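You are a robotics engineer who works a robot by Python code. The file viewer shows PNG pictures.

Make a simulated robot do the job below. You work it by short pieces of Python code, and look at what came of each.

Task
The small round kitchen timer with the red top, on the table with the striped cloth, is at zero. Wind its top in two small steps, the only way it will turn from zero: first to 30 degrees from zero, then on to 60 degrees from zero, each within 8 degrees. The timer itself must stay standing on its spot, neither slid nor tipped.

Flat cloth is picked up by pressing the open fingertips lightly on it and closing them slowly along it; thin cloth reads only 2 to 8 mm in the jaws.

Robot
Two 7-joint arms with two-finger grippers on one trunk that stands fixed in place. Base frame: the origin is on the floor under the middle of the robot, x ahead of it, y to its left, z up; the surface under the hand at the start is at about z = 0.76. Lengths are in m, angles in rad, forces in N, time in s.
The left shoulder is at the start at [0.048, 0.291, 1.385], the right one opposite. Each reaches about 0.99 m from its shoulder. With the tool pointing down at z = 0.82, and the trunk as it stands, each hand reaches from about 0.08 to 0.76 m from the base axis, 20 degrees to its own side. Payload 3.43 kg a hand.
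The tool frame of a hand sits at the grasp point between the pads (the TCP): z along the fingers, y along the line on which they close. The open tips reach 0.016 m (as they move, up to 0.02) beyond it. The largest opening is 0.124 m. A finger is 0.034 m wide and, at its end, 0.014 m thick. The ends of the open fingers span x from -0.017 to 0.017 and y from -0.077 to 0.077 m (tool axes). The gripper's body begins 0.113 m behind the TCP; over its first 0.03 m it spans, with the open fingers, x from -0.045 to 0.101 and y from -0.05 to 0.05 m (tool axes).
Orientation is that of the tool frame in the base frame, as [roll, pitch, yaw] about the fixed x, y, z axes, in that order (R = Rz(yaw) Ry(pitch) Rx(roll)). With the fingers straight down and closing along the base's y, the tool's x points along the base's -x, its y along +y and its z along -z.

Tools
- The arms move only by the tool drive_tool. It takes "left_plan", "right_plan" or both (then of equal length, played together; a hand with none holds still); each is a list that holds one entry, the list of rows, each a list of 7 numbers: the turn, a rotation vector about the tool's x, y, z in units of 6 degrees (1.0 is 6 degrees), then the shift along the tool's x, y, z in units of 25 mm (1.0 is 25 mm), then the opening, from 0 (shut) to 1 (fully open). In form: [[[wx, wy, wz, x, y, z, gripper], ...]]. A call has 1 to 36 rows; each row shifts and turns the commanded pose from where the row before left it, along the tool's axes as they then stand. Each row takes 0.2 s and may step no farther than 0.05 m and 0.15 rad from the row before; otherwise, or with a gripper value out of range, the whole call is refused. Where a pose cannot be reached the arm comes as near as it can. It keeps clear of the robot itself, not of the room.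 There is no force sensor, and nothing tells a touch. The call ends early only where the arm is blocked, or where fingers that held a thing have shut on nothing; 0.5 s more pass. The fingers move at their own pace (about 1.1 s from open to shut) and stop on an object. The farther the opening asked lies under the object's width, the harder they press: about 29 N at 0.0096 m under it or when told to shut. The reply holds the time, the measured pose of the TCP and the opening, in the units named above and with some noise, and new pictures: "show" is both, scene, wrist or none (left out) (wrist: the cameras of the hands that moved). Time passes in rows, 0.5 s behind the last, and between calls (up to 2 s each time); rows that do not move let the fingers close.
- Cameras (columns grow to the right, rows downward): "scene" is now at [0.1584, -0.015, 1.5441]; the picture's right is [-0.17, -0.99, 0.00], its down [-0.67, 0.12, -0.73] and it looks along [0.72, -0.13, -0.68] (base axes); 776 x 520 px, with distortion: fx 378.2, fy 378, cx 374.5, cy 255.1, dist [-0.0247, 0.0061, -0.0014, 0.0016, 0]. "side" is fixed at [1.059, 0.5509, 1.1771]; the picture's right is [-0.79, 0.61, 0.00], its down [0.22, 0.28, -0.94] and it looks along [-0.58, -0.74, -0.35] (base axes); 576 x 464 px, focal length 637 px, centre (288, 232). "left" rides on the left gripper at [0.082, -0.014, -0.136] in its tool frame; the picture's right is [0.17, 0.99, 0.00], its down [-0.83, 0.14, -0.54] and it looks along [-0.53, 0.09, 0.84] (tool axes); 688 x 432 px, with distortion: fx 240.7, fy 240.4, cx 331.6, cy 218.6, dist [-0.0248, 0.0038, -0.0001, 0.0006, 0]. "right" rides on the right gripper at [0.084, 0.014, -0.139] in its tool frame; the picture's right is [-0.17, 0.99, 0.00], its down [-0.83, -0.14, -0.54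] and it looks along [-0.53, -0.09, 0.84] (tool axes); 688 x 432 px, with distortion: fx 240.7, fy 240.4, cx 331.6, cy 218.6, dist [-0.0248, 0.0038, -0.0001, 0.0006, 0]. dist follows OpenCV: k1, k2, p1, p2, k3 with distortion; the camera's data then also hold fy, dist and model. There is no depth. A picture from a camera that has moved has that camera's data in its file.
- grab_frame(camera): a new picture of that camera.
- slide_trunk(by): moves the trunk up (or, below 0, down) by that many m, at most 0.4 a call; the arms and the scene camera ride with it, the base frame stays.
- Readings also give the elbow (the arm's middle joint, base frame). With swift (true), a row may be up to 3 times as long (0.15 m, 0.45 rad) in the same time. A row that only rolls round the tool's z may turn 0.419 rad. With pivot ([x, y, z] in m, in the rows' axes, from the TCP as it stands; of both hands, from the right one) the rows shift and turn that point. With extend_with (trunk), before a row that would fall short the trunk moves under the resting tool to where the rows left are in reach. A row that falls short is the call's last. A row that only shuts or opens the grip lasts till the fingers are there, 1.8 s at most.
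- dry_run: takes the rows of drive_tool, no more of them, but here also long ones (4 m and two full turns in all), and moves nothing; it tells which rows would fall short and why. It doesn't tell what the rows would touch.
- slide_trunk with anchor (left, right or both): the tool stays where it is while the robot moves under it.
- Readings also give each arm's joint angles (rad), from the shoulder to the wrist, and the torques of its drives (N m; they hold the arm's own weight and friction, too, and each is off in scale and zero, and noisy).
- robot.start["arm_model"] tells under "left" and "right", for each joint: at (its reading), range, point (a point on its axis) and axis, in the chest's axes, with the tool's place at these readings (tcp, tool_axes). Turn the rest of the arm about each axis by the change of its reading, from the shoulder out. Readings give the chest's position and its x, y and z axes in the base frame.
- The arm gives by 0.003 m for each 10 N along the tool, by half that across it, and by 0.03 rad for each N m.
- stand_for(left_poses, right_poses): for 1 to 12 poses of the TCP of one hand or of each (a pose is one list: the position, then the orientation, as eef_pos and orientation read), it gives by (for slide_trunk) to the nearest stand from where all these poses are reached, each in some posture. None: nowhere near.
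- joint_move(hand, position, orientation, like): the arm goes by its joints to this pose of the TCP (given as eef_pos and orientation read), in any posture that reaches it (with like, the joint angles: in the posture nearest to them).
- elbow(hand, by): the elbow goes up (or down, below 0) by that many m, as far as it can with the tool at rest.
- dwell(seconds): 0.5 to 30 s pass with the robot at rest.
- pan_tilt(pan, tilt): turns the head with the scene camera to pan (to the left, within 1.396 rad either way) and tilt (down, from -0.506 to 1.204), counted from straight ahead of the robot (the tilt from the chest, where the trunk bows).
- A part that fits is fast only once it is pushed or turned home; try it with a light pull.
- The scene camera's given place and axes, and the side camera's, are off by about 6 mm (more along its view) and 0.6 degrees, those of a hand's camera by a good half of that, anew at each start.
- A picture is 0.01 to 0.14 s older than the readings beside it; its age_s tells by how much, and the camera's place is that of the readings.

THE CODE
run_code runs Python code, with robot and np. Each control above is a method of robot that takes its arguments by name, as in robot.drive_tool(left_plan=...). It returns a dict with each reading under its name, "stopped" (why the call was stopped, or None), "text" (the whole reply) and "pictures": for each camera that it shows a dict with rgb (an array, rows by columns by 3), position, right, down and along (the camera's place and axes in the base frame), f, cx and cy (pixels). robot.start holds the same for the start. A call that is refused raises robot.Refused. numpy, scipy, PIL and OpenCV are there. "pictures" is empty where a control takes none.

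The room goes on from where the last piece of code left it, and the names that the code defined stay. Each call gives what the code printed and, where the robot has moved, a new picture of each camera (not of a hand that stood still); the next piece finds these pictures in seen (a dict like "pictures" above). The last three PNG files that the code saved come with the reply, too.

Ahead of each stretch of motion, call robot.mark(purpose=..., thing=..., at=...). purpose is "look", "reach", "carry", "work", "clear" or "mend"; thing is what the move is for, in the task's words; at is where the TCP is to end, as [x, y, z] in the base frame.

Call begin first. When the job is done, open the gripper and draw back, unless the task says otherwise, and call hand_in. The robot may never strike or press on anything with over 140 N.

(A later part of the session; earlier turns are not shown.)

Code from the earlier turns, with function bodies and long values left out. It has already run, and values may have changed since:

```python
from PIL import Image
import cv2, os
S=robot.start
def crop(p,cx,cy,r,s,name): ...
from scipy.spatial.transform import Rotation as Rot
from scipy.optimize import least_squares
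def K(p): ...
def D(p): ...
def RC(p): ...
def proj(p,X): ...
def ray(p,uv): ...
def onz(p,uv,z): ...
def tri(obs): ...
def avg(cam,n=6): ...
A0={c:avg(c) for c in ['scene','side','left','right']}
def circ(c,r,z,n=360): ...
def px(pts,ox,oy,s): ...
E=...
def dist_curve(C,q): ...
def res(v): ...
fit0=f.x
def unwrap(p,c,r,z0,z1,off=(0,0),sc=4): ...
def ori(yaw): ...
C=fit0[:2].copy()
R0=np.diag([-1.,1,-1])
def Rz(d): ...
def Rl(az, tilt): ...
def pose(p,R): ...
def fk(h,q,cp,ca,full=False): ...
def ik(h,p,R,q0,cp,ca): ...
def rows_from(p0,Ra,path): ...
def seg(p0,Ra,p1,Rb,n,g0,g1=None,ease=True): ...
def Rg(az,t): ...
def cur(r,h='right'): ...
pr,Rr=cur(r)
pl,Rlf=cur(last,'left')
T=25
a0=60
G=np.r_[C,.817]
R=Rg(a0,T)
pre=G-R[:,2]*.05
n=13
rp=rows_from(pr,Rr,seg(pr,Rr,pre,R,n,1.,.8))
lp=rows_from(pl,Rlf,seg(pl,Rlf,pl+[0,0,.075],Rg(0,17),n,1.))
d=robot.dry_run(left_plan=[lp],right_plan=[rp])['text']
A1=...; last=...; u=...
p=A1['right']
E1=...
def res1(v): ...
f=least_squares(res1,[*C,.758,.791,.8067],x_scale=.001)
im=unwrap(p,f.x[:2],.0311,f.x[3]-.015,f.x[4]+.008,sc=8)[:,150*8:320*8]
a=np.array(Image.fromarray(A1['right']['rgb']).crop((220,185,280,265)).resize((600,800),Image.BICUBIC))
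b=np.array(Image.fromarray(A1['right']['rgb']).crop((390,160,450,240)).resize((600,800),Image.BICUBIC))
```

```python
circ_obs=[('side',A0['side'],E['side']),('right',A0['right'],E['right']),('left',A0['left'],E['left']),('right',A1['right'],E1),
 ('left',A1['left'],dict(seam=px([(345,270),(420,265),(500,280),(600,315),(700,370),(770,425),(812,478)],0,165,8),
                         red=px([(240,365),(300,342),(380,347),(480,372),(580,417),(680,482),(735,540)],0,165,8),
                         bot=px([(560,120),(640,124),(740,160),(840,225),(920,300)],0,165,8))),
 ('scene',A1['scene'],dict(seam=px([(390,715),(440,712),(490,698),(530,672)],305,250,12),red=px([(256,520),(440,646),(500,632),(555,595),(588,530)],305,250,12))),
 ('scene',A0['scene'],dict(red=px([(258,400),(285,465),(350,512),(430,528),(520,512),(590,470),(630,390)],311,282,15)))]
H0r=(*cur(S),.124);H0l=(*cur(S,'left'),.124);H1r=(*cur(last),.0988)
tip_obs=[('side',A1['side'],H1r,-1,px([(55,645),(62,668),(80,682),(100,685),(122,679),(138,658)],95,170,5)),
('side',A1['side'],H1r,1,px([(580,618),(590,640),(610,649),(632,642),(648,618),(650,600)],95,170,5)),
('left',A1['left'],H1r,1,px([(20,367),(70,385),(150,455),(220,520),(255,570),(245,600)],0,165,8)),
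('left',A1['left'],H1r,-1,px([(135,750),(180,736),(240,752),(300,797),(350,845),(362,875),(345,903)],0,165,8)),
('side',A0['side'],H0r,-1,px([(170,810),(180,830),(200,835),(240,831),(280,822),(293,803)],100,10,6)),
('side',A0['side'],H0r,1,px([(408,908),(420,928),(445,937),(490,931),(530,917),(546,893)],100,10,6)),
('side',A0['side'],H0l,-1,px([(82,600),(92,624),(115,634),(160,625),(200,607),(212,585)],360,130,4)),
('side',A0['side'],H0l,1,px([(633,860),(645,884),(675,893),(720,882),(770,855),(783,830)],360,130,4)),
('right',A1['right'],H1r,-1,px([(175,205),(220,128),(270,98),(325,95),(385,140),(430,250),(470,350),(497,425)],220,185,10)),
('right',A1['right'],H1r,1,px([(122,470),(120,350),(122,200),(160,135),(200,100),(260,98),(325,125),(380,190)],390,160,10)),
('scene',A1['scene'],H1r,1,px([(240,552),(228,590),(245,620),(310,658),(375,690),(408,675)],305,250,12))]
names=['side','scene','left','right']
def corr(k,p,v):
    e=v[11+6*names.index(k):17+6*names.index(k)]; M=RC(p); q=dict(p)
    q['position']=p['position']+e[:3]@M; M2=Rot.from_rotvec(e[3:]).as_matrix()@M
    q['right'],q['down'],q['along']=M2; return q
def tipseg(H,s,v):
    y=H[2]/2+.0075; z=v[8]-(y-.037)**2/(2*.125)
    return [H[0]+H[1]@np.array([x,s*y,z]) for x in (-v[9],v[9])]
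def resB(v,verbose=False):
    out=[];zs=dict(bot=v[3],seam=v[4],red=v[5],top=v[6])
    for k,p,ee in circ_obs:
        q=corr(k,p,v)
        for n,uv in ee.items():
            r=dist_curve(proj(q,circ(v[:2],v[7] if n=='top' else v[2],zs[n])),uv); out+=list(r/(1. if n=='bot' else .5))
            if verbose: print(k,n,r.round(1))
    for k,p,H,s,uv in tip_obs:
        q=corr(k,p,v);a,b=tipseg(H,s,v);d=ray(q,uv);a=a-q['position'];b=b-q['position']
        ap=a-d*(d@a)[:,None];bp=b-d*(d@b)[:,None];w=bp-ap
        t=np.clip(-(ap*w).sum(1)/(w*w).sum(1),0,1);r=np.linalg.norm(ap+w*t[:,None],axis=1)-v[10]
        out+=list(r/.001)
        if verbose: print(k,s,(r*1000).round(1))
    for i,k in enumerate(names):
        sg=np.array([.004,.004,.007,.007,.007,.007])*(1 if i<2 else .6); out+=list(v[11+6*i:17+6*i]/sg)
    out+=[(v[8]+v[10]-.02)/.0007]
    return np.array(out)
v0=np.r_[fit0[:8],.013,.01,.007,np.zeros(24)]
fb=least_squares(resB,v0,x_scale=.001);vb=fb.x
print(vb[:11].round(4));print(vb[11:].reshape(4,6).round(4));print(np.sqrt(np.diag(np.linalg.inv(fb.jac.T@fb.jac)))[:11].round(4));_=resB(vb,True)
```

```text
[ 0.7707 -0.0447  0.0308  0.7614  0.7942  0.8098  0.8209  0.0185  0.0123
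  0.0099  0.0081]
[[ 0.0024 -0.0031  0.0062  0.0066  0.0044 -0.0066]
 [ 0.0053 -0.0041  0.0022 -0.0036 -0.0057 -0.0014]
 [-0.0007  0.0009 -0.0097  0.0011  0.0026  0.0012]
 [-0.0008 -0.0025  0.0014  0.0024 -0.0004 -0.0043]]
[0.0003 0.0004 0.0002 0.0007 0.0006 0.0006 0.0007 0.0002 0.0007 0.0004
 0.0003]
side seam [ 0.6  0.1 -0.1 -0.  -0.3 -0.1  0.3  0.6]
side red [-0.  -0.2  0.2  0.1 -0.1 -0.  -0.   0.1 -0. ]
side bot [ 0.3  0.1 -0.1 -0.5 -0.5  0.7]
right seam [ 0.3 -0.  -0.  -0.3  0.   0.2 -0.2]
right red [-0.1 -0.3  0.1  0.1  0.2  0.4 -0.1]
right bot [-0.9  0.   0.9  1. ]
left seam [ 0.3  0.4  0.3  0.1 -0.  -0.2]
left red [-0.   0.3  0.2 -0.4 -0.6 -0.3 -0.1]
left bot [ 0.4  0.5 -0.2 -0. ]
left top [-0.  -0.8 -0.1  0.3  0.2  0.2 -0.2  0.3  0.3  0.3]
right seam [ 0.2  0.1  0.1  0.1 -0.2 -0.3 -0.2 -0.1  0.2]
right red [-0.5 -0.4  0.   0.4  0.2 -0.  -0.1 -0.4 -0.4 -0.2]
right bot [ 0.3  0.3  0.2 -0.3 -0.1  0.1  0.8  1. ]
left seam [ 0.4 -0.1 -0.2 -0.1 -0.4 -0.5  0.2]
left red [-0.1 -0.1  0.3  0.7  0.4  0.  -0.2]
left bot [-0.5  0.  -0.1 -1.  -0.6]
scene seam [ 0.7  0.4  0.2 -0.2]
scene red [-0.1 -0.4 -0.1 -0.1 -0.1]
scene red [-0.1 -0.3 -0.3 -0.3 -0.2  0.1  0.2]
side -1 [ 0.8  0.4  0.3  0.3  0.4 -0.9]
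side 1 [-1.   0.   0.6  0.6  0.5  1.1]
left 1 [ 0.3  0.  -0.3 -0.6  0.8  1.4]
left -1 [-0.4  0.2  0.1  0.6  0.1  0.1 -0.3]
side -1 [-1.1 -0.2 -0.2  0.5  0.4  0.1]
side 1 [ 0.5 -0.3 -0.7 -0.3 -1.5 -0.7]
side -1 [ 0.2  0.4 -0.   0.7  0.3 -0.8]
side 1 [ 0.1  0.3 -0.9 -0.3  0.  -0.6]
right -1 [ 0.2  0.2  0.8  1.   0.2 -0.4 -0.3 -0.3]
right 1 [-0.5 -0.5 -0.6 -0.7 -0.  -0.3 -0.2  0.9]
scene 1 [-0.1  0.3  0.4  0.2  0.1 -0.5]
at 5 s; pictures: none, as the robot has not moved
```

```python
C=vb[:2].copy()
def toolfromcam(p):
    M0=RC(A0['right']); Rt=RC(p).T@M0@R0
    return p['position']-Rt@np.array([.084,.014,-.139]),Rt
for p in (A0['right'],A1['right']):
    a,b=toolfromcam(p);print(a.round(4),Rot.from_matrix(b).as_euler('xyz').round(4))
fw=np.array([np.cos(np.radians(a0)),np.sin(np.radians(a0)),0])
G=np.r_[C,.8185]-fw*.0015
p_now=cur(last)[0]
rp=rows_from(p_now,R,seg(p_now,R,G,R,5,.8,.62))
robot.mark(purpose="reach",thing="the red top of the kitchen timer",at=[float(x) for x in G])
last=robot.drive_tool(right_plan=[rp]);print(G,last['text'])
A2={c:avg(c) for c in ['scene','side','left','right']}
a,b=toolfromcam(A2['right']);print(a.round(4),Rot.from_matrix(b).as_euler('xyz').round(4))
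def show(A,v=None):
    v=vb if v is None else v
    for k,r,s,nm in [('right',90,5,'a.png'),('side',65,7,'b.png'),('left',60,8,'c.png')]:
        q=corr(k,A[k],v);u=proj(q,np.r_[v[:2],.8])[0].astype(int)
        im=np.array(Image.fromarray(q['rgb']).crop((u[0]-r,u[1]-r,u[0]+r,u[1]+r)).resize((2*r*s,2*r*s),Image.BICUBIC))
        for z in v[3:6]:
            for w in (proj(q,circ(v[:2],v[2],z,24))-u+r+.5)*s: cv2.circle(im,tuple(int(x) for x in w),2,(0,120,255),-1)
        print(k,'origin',u-r,'scale',s);Image.fromarray(im).save(nm)
show(A2)
```

```text
[ 0.622  -0.3409  0.9542] [3.1416 0.     3.1416]
[ 0.7631 -0.0556  0.8633] [ 3.136   0.4326 -2.0987]
[ 0.76996359 -0.04604743  0.8185    ] time_s: 6.6
left_eef_pos: [0.6246, 0.2652, 0.8565]
left_orientation: [-3.135, 0.294, -3.138]
left_width: 0.1241
left_joint angles: [0.829, 0.003, -0.075, 1.791, 0.042, -1.833, 0.04]
left_joint torques: [24.62, -0.41, 0.35, 14.58, -0.06, 0.54, -0.39]
left_elbow: [0.2367, 0.2897, 0.9297]
right_eef_pos: [0.7701, -0.0431, 0.8177]
right_orientation: [3.139, 0.432, -2.097]
right_width: 0.077
right_joint angles: [1.929, 0.017, -2.086, 0.693, -0.67, 0.38, 1.456]
right_joint torques: [22.04, -0.92, 9.19, -0.02, 1.01, 0.0, 0.49]
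right_elbow: [0.458, -0.2713, 1.2151]
right joints allow a turn about the tool's z of: [3.491, -4.887]
trunk travel left (down, up): [-0.44, 0.151]
chest position: [0.0616, -0.0003, 1.2928]
chest axes: [[0.8805, 0.0, -0.4741], [0.0, 1.0, 0.0], [0.4741, 0.0, 0.8805]]
head pan, tilt: [-0.173, 0.75]
[ 0.7709 -0.0425  0.8203] [ 3.1394  0.4329 -2.0941]
right origin [238 102] scale 5
side origin [103 275] scale 7
left origin [  8 158] scale 8
at 7 s; pictures: scene, right, side, a.png, b.png, c.png
```

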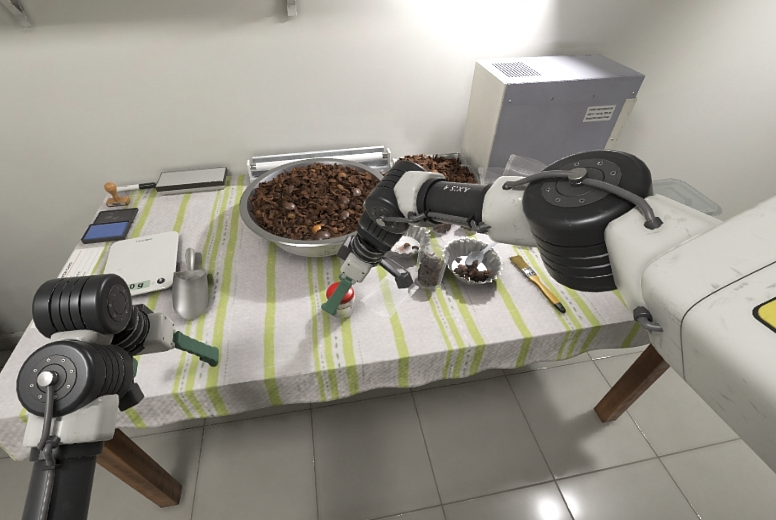

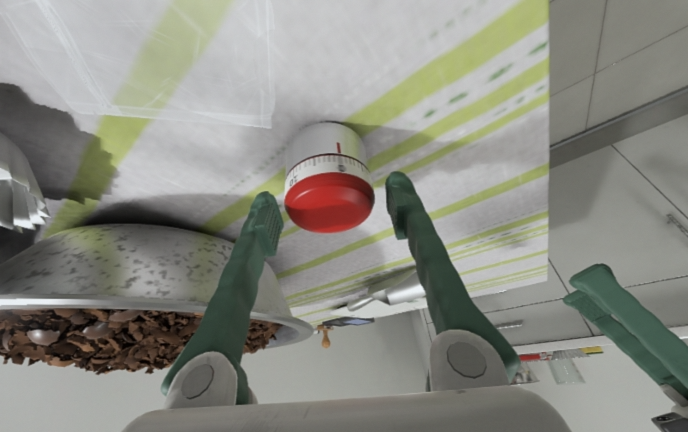

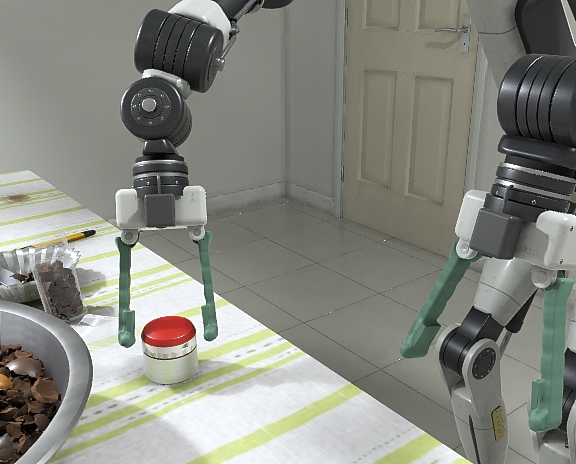

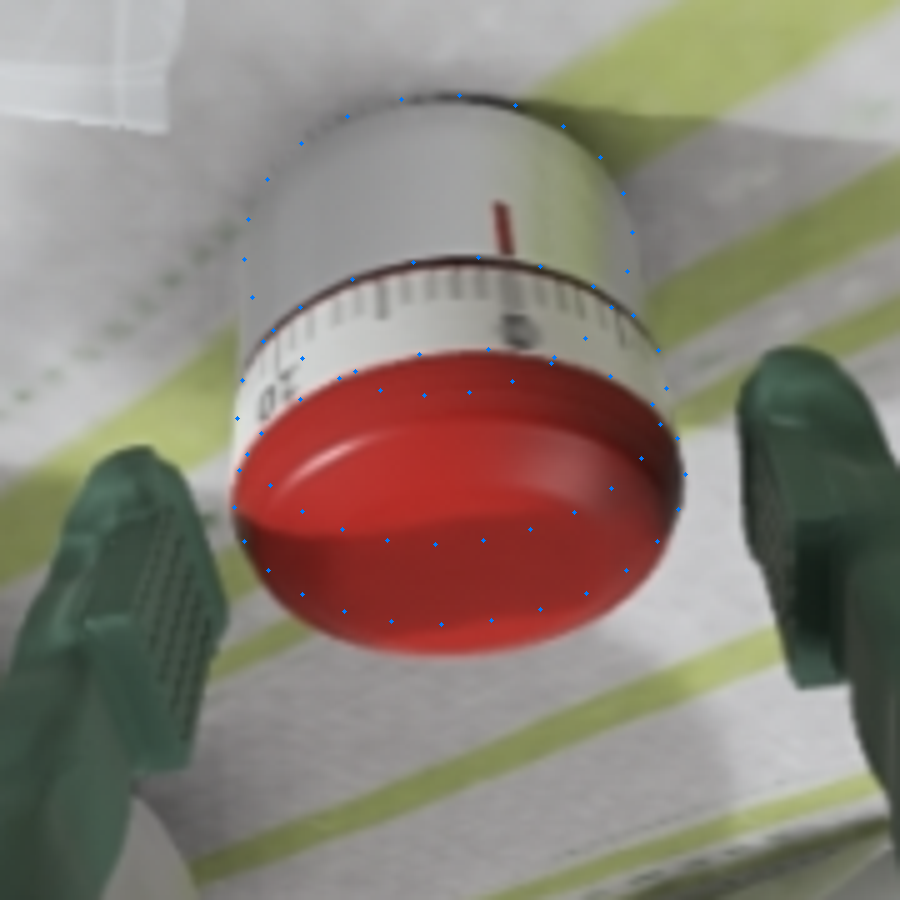

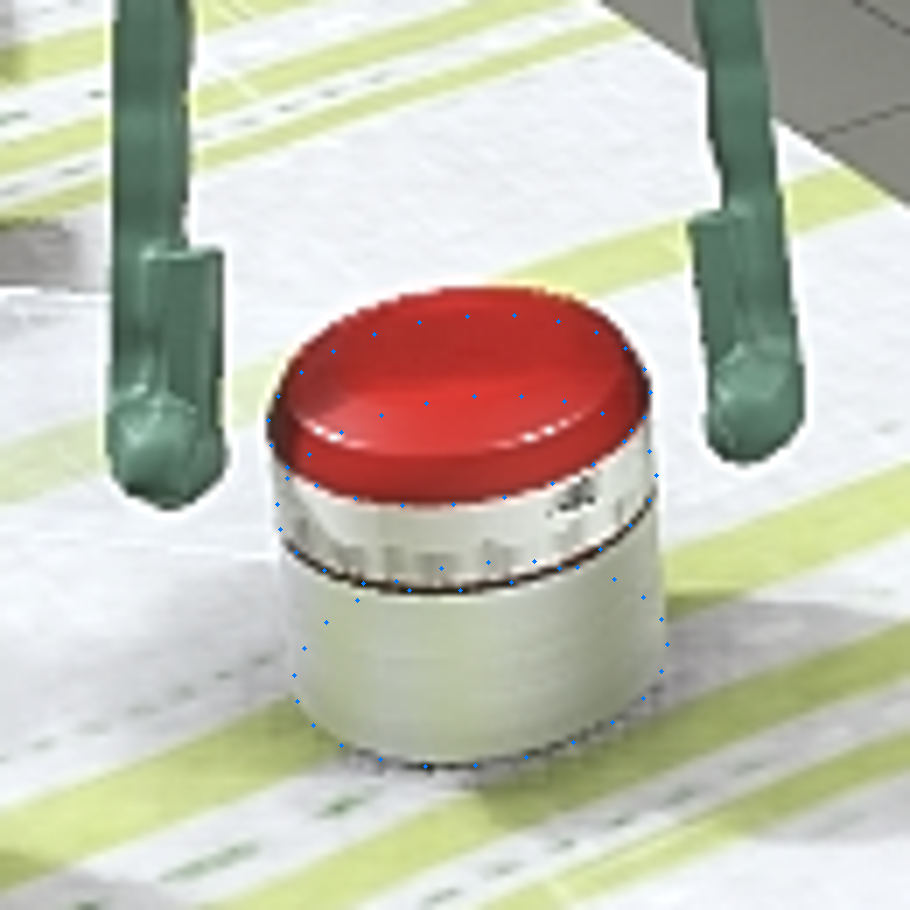

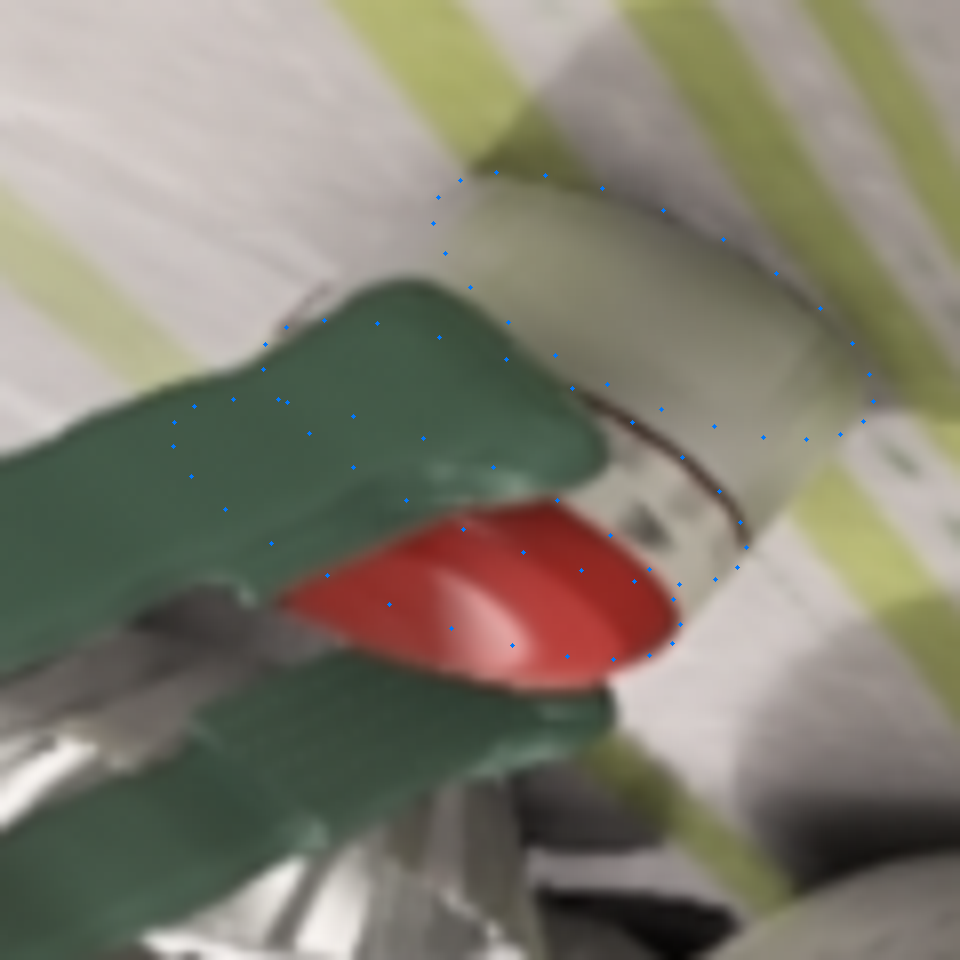

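```python
def hand(p):
    a,b=toolfromcam(p); return a+b[:,2]*.0005,b
H1=(*hand(A1['right']),.0990);H2=(*hand(A2['right']),.077)
tip_obs=[(k,p,(H1 if H is H1r else H),s,uv) for k,p,H,s,uv in tip_obs]
tip_obs+=[('side',A2['side'],H2,-1,px([(107,445),(118,482),(145,505),(175,509),(208,495),(228,460)],103,275,7)),
('side',A2['side'],H2,1,px([(706,425),(718,455),(745,464),(778,452),(802,420),(803,385)],103,275,7)),
('left',A2['left'],H2,1,px([(365,290),(410,277),(460,300),(520,355),(580,410),(606,448),(590,480)],8,158,8)),
('left',A2['left'],H2,-1,px([(610,685),(617,715),(600,742)],8,158,8)),
('right',A2['right'],H2,-1,px([(75,500),(100,462),(140,446),(178,472),(205,540),(228,605)],238,102,5)),
('right',A2['right'],H2,1,px([(745,535),(740,460),(738,400),(760,358),(795,346),(830,360),(860,395)],238,102,5))]
circ_obs.append(('right',A2['right'],dict(seam=px([(248,365),(285,320),(340,286),(400,266),(460,260),(520,264),(580,282),(630,315),(655,345)],238,102,5),
  red=px([(234,490),(260,440),(310,395),(380,363),(470,350),(550,358),(620,385),(665,428),(683,475)],238,102,5),
  bot=px([(300,148),(350,115),(400,101),(450,98),(510,106),(570,133),(615,180)],238,102,5))))
fb=least_squares(resB,vb,x_scale=.001);vb=fb.x
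print(vb[:11].round(4));print(vb[11:].reshape(4,6).round(4));_=resB(vb,True)
print('hand',H2[0]);dv=np.r_[vb[:2],H2[0][2]]-H2[0];print('fw',dv@fw,'y',dv@R[:,1])
for s in(-1,1):print(np.round(tipseg(H2,s,vb),4))
```

```text
[ 0.7713 -0.0428  0.0307  0.7622  0.7949  0.8104  0.8215  0.0185  0.0121
  0.0099  0.0081]
[[ 0.0018 -0.002   0.0058  0.0052  0.0034 -0.0043]
 [ 0.0034 -0.0041  0.0012 -0.0045 -0.0052 -0.0011]
 [ 0.0004  0.0016 -0.0087  0.0014  0.0031  0.0025]
 [-0.0007 -0.0014  0.0023  0.0052 -0.0054 -0.0003]]
side seam [ 0.5  0.1 -0.2 -0.1 -0.4 -0.2  0.2  0.6]
side red [-0.  -0.2  0.2  0.  -0.1 -0.1 -0.1  0.  -0. ]
side bot [ 0.3  0.  -0.1 -0.6 -0.5  0.7]
right seam [ 0.5  0.   0.  -0.3 -0.   0.1 -0.3]
right red [-0.  -0.3  0.2  0.1  0.2  0.3 -0.2]
right bot [-0.7  0.1  1.   1. ]
left seam [ 0.2  0.4  0.3  0.1  0.  -0.1]
left red [-0.1  0.3  0.2 -0.4 -0.6 -0.2 -0. ]
left bot [ 0.4  0.5 -0.2 -0. ]
left top [-0.1 -0.9 -0.1  0.3  0.2  0.3 -0.2  0.3  0.3  0.3]
right seam [ 0.2  0.1  0.1  0.1 -0.2 -0.3 -0.1  0.1  0.3]
right red [-0.5 -0.5 -0.   0.4  0.2  0.   0.  -0.2 -0.2  0.1]
right bot [ 0.2  0.3  0.2 -0.2 -0.   0.2  0.9  1.1]
left seam [ 0.5 -0.1 -0.1 -0.1 -0.3 -0.4  0.2]
left red [-0.  -0.   0.4  0.8  0.5  0.1 -0.1]
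left bot [-0.5  0.1 -0.1 -0.9 -0.6]
scene seam [ 0.8  0.5  0.2 -0.2]
scene red [ 0.  -0.4 -0.1 -0.1 -0.1]
scene red [ 0.  -0.2 -0.3 -0.3 -0.2  0.1  0.2]
right seam [ 0.2  0.1 -0.1  0.  -0.2 -0.1 -0.1 -0.1  0.3]
right red [ 0.2 -0.6 -0.2  0.3  0.2  0.  -0.2 -0.8 -0.1]
right bot [-0.3  0.2  0.  -0.3 -0.2 -0.1 -0.1]
side -1 [ 0.7  0.6  0.5  0.6  0.6 -0.9]
side 1 [-0.5  0.3  0.6  0.2 -0.1  0.4]
left 1 [ 0.3  0.  -0.2 -0.5  0.7  1.2]
left -1 [-0.5  0.3  0.2  0.7  0.3  0.1 -0.4]
side -1 [-1.1 -0.   0.1  0.7  0.5  0. ]
side 1 [ 0.5 -0.2 -0.5 -0.1 -1.4 -0.8]
side -1 [ 0.1  0.4  0.2  0.9  0.5 -0.7]
side 1 [-0.1  0.3 -0.7 -0.1  0.3 -0.4]
right -1 [ 0.2  0.   0.5  0.8 -0.1 -0.5 -0.3 -0.3]
right 1 [-0.5 -0.4 -0.4 -0.3  0.4  0.  -0.   0.8]
scene 1 [-0.4  0.   0.2 -0.   0.  -0.4]
side -1 [ 1.2 -0.  -0.2  0.1  0.8 -0.3]
side 1 [-1.1 -0.  -0.1 -0.3  0.5  1.3]
left 1 [-0.4  0.4 -0.8 -0.9 -0.9 -0.3 -0.3]
left -1 [ 0.4 -0.1 -0.3]
right -1 [ 0.3 -0.   0.7 -0.4 -0.5 -0.3]
right 1 [-0.8 -0.6 -0.5  0.2  0.3 -0.3  0.5]
hand [ 0.77102585 -0.04229505  0.81988656]
fw -0.00024022059954277827 y -0.0005019030797898146
[[ 0.8178 -0.0531  0.8132]
 [ 0.8089 -0.0687  0.8049]]
[[ 0.7381 -0.0072  0.8134]
 [ 0.7291 -0.0228  0.8051]]
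at 7 s; pictures: none, as the robot has not moved
```

```python
C=vb[:2].copy()
p0=H2[0].copy(); p1=p0-R[:,1]*.0008-fw*.0005-[0,0,.001]
path=[(p1,R,.069/.124),(p1,R,.064/.124),(p1,R,.059/.124),(p1,R,.054/.124)]
robot.mark(purpose="reach",thing="the red top of the kitchen timer",at=[float(x) for x in p1])
last=robot.drive_tool(right_plan=[rows_from(p0,R,path)]);print(last['text'])
A3={c:avg(c) for c in ['scene','side','left','right']}
print(hand(A3['right'])[0]);show(A3)
```

```text
time_s: 8.2
left_eef_pos: [0.6245, 0.2651, 0.8564]
left_orientation: [-3.135, 0.294, -3.138]
left_width: 0.1241
left_joint angles: [0.829, 0.002, -0.075, 1.791, 0.042, -1.833, 0.038]
left_joint torques: [24.85, 0.31, -0.07, 14.41, -0.11, 0.48, -0.36]
left_elbow: [0.2367, 0.2897, 0.9297]
right_eef_pos: [0.772, -0.0441, 0.8172]
right_orientation: [3.137, 0.435, -2.095]
right_width: 0.0615
right_joint angles: [1.925, 0.014, -2.087, 0.681, -0.668, 0.387, 1.45]
right_joint torques: [21.44, -1.26, 8.54, 0.03, 1.04, 0.26, 0.47]
right_elbow: [0.4595, -0.2688, 1.2137]
right joints allow a turn about the tool's z of: [3.491, -4.887]
trunk travel left (down, up): [-0.44, 0.151]
chest position: [0.0615, -0.0003, 1.2928]
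chest axes: [[0.8805, 0.0, -0.4741], [0.0, 1.0, 0.0], [0.4741, 0.0, 0.8805]]
head pan, tilt: [-0.173, 0.75]
[ 0.7716829  -0.04479008  0.81854202]
right origin [241 103] scale 5
side origin [103 275] scale 7
left origin [  8 158] scale 8
at 8 s; pictures: scene, right, side, a.png, b.png, c.png
```

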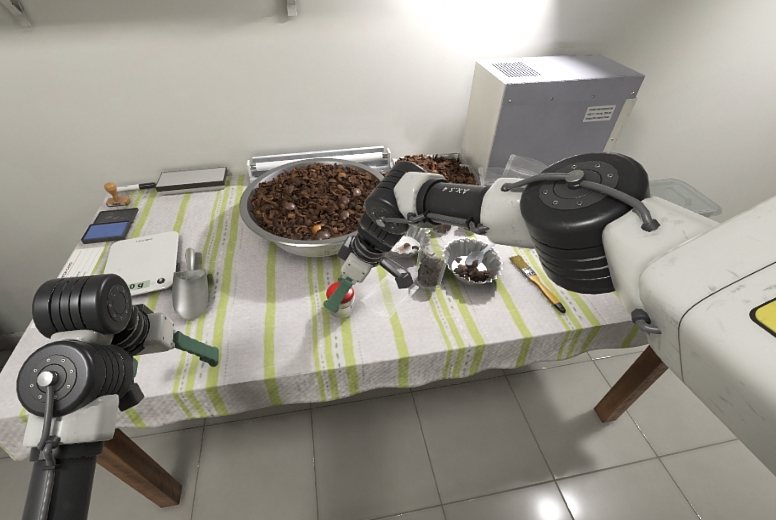

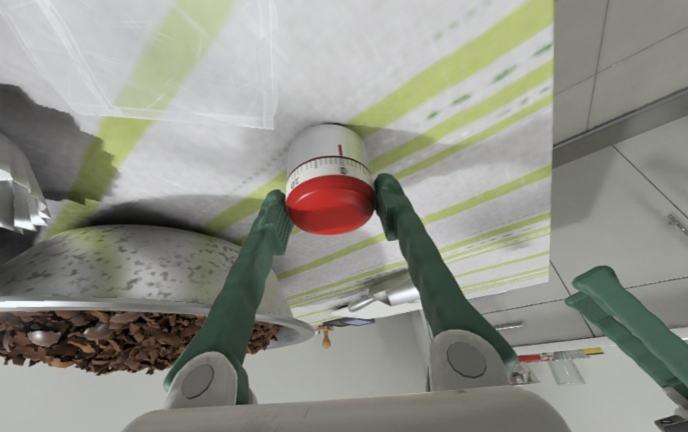

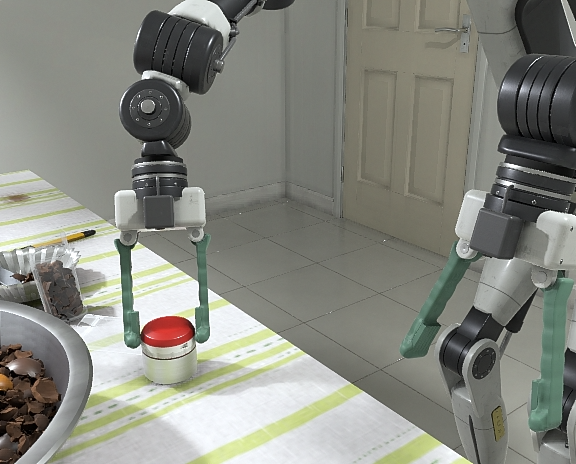

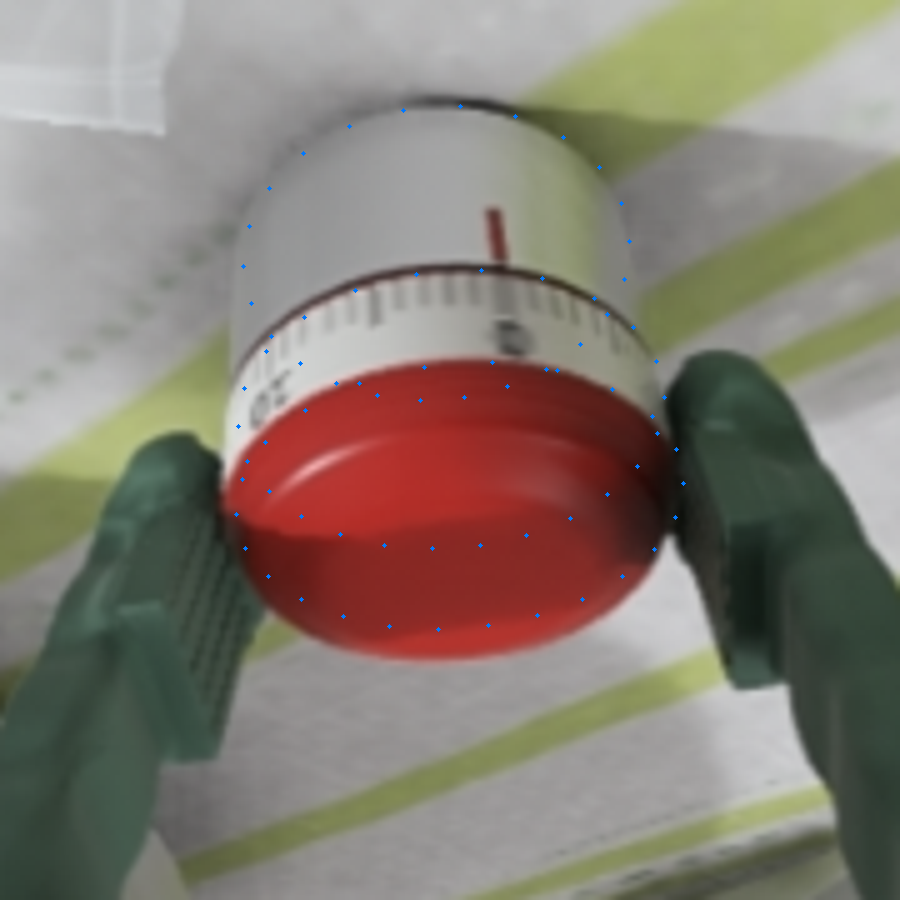

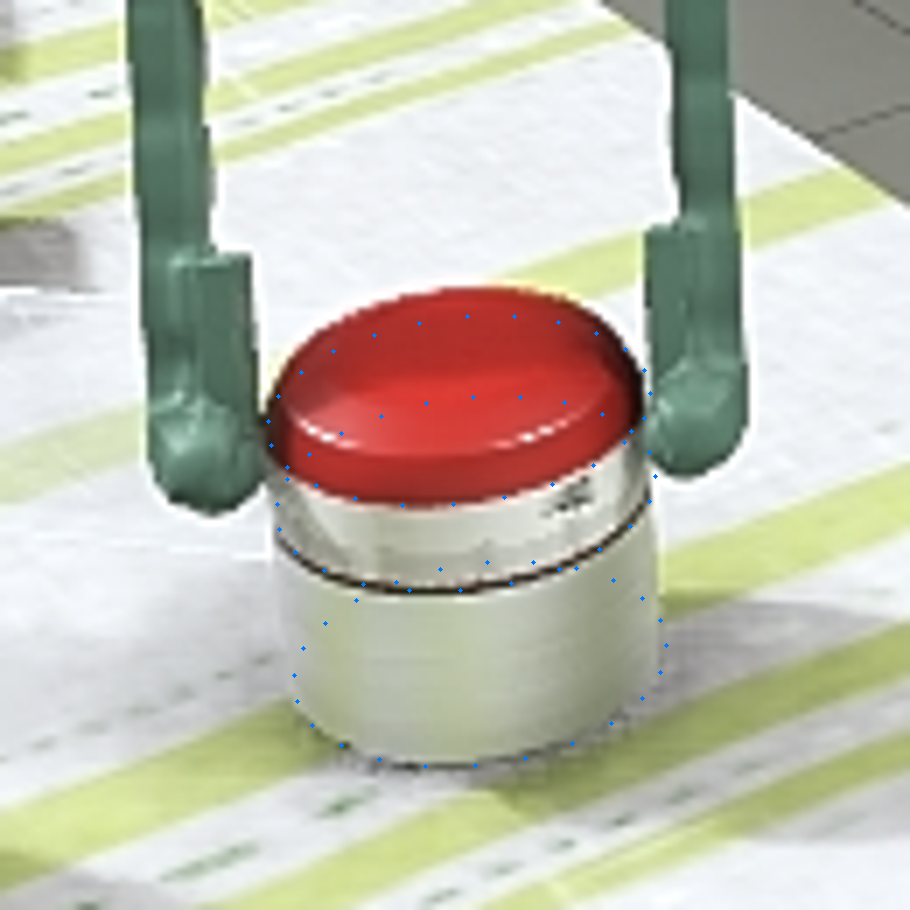

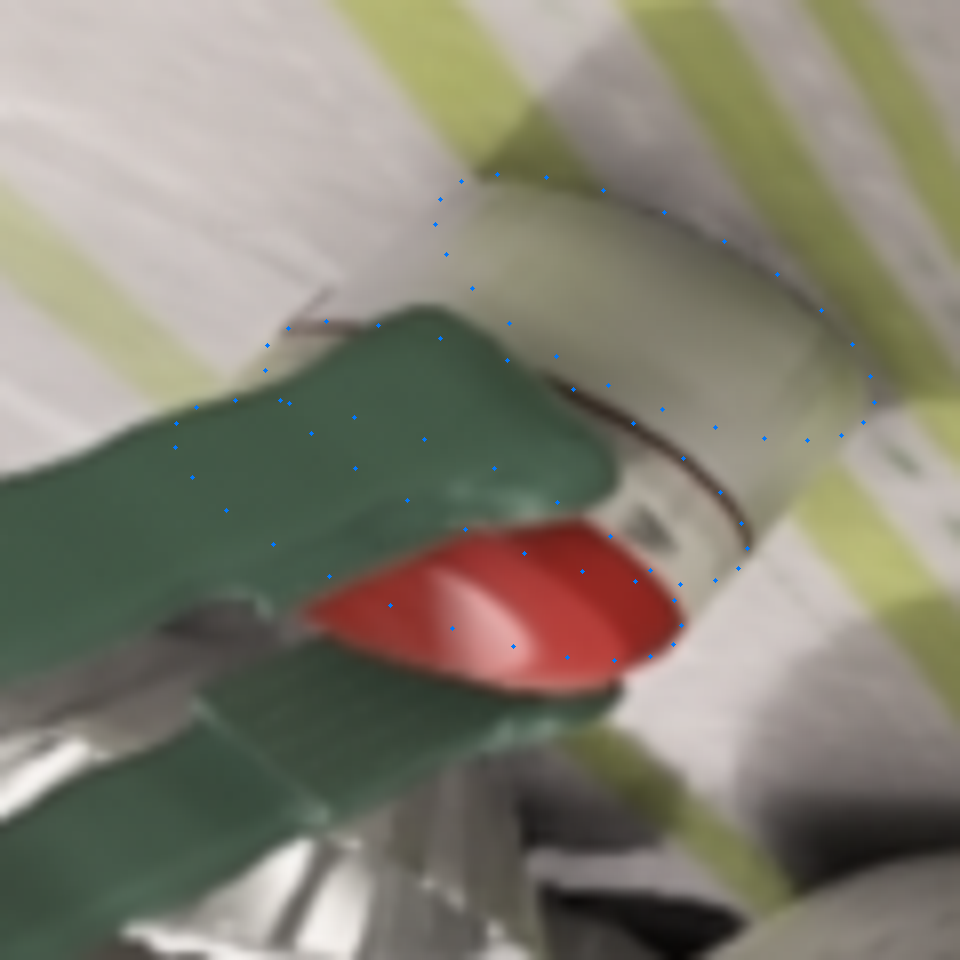

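```python
pg=hand(A3['right'])[0]; ax=pg+fw*.0013
g=.054/.124
back=R[:,1]*.0005
def wind(a,press=.0012): return (ax+back+Rz(-a)@(pg-ax)-[0,0,press],Rz(-a)@R,g)
print(robot.dry_run(right_plan=[rows_from(pg,R,[wind(a) for a in range(0,65,4)])])['text'])
path=[wind(0.5),wind(3.5),wind(7)]
robot.mark(purpose="work",thing="the timer's top, wound to 30 degrees",at=[float(x) for x in wind(30)[0]])
last=robot.drive_tool(right_plan=[rows_from(pg,R,path)]);print(last['text']);state=path[-1]
A4={c:avg(c,3) for c in ['side','left','right']}
print(hand(A4['right'])[0]);show(A4)
def strips(As,name='c.png'):
    Image.fromarray(np.vstack([unwrap(corr('right',A['right'],vb),vb[:2],vb[2],vb[4]-.012,vb[5]+.002,sc=6)[:,130*6:310*6] for A in As])).save(name)
strips([A3,A4])
```

```text
every row is in reach
time_s: 9.2
left_eef_pos: [0.6244, 0.2651, 0.8565]
left_orientation: [-3.135, 0.294, -3.138]
left_width: 0.1241
left_joint angles: [0.829, 0.002, -0.075, 1.791, 0.042, -1.833, 0.038]
left_joint torques: [24.85, 0.51, -0.19, 14.7, -0.11, 0.5, -0.36]
left_elbow: [0.2367, 0.2897, 0.9297]
right_eef_pos: [0.7716, -0.0437, 0.8173]
right_orientation: [-3.14, 0.438, -2.219]
right_width: 0.0615
right_joint angles: [1.922, 0.049, -2.023, 0.766, -0.693, 0.25, 1.553]
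right_joint torques: [18.72, -3.04, 8.43, 1.48, 0.34, 0.67, 0.33]
right_elbow: [0.4623, -0.282, 1.2154]
right joints allow a turn about the tool's z of: [3.491, -5.061]
trunk travel left (down, up): [-0.44, 0.151]
chest position: [0.0613, -0.0002, 1.2929]
chest axes: [[0.8806, 0.0, -0.4739], [0.0, 1.0, -0.0001], [0.4739, 0.0, 0.8806]]
head pan, tilt: [-0.173, 0.75]
[ 0.77281008 -0.0438292   0.81791896]
right origin [242 103] scale 5
side origin [103 275] scale 7
left origin [  9 158] scale 8
at 9 s; pictures: scene, right, side, a.png, b.png, c.png
```

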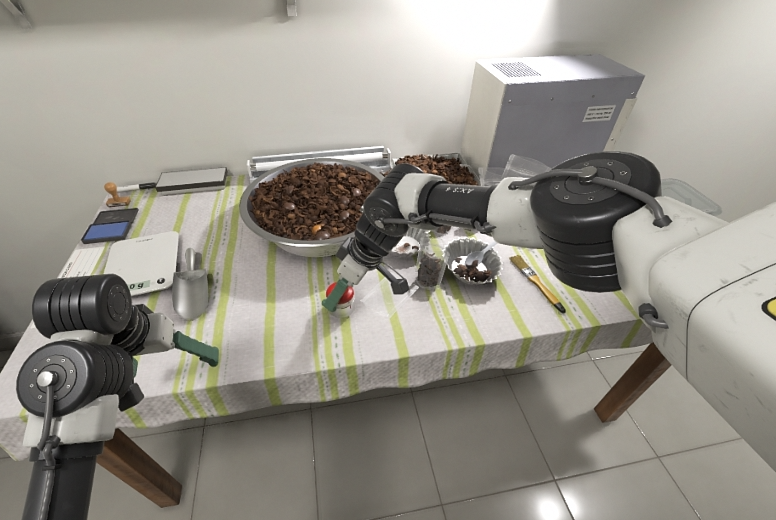

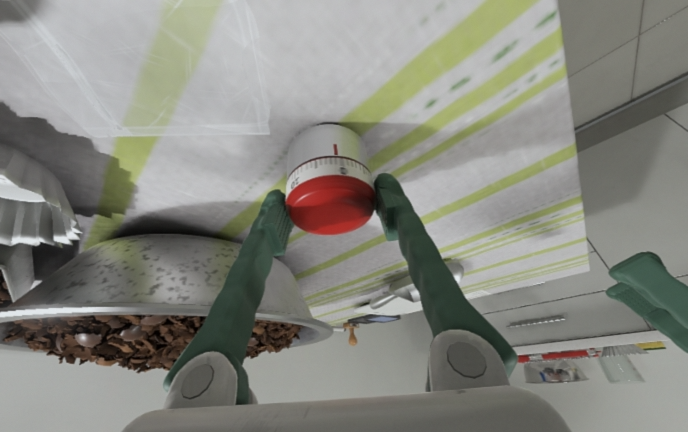

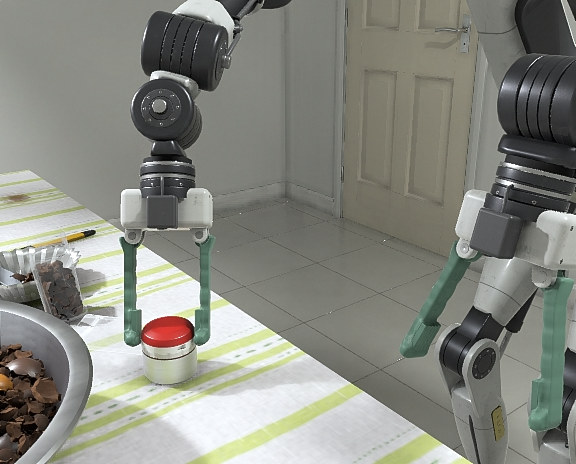

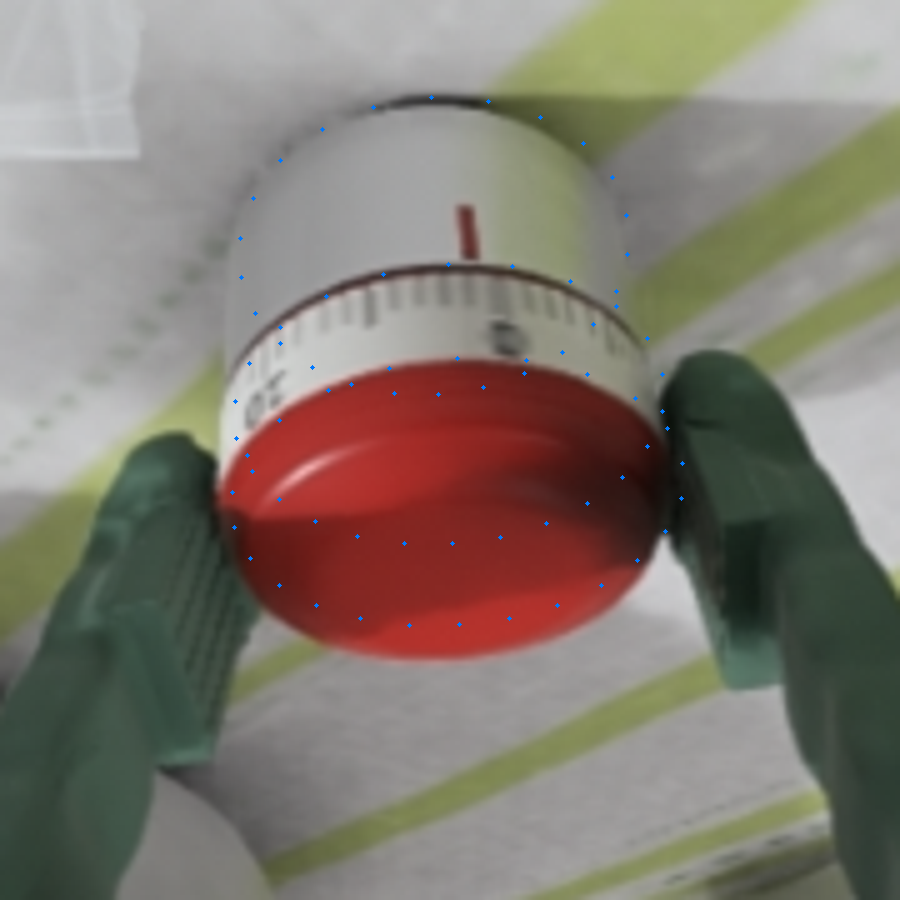

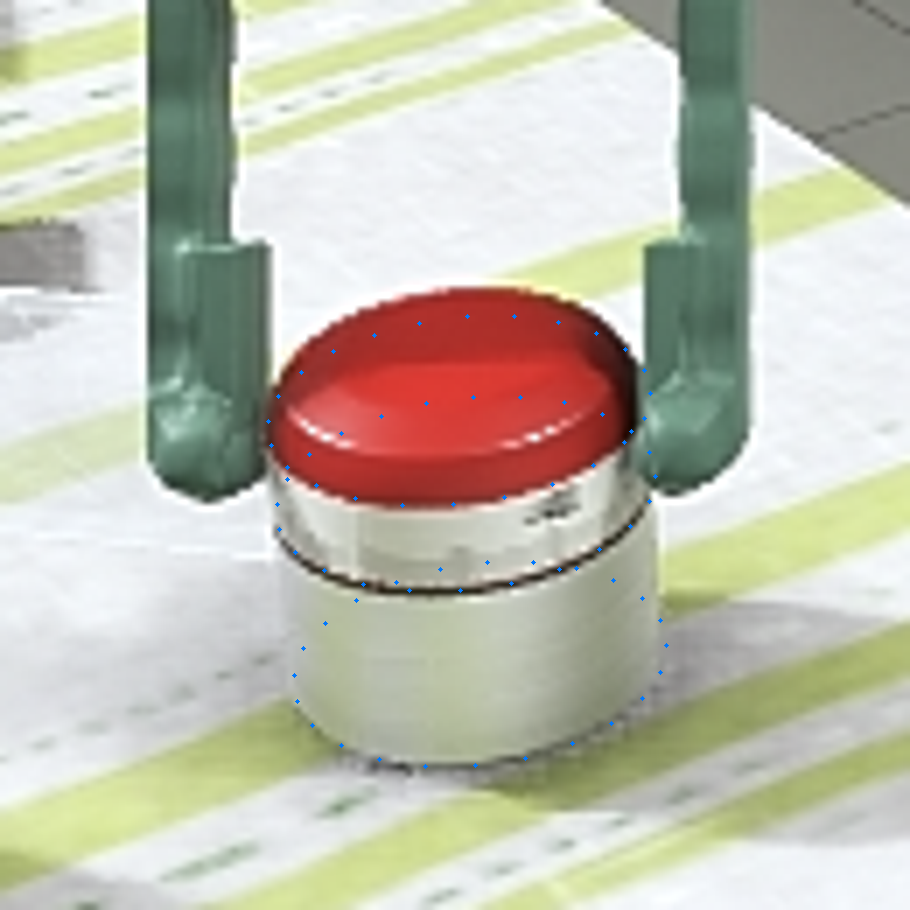

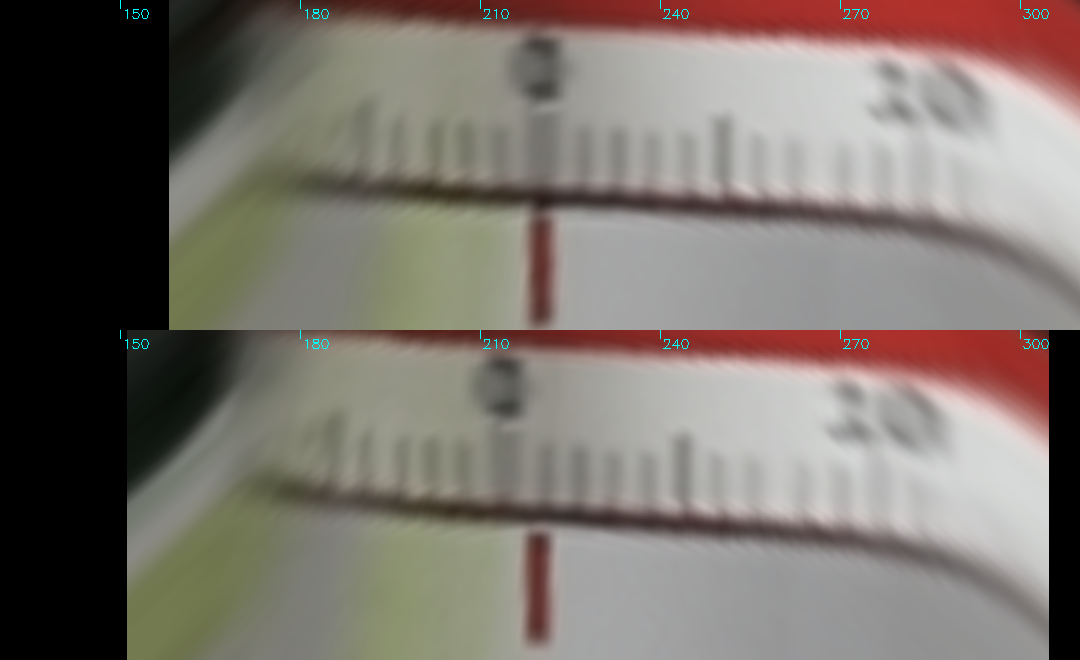

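```python
path=[wind(a,.0015) for a in (10,14.5,19,23.5,28,31.5)]
last=robot.drive_tool(right_plan=[rows_from(state[0],state[1],path)]);print(last['text']);state=path[-1]
A5={c:avg(c,3) for c in ['side','left','right']}
print(hand(A5['right'])[0],state[0]);show(A5);strips([A3,A5])
```

```text
time_s: 10.7
left_eef_pos: [0.6242, 0.2652, 0.8566]
left_orientation: [-3.135, 0.294, -3.138]
left_width: 0.1241
left_joint angles: [0.829, 0.003, -0.075, 1.792, 0.042, -1.833, 0.038]
left_joint torques: [24.98, 0.56, -0.04, 14.8, -0.08, 0.49, -0.35]
left_elbow: [0.2367, 0.2897, 0.9297]
right_eef_pos: [0.7705, -0.0438, 0.818]
right_orientation: [3.139, 0.441, -2.642]
right_width: 0.0615
right_joint angles: [1.904, 0.059, -1.92, 0.887, -0.782, -0.068, 1.951]
right_joint torques: [18.33, -2.89, 9.39, 1.07, 0.4, 0.12, 0.47]
right_elbow: [0.4593, -0.2856, 1.2092]
right joints allow a turn about the tool's z of: [3.491, -5.411]
trunk travel left (down, up): [-0.44, 0.151]
chest position: [0.0611, -0.0003, 1.2927]
chest axes: [[0.8806, 0.0, -0.4739], [0.0, 1.0, 0.0], [0.4739, 0.0, 0.8806]]
head pan, tilt: [-0.173, 0.75]
[ 0.77115752 -0.04389415  0.81825564] [ 0.77075743 -0.04403455  0.81704202]
right origin [240 103] scale 5
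side origin [103 275] scale 7
left origin [  9 158] scale 8
at 11 s; pictures: scene, right, side, a.png, b.png, c.png
```

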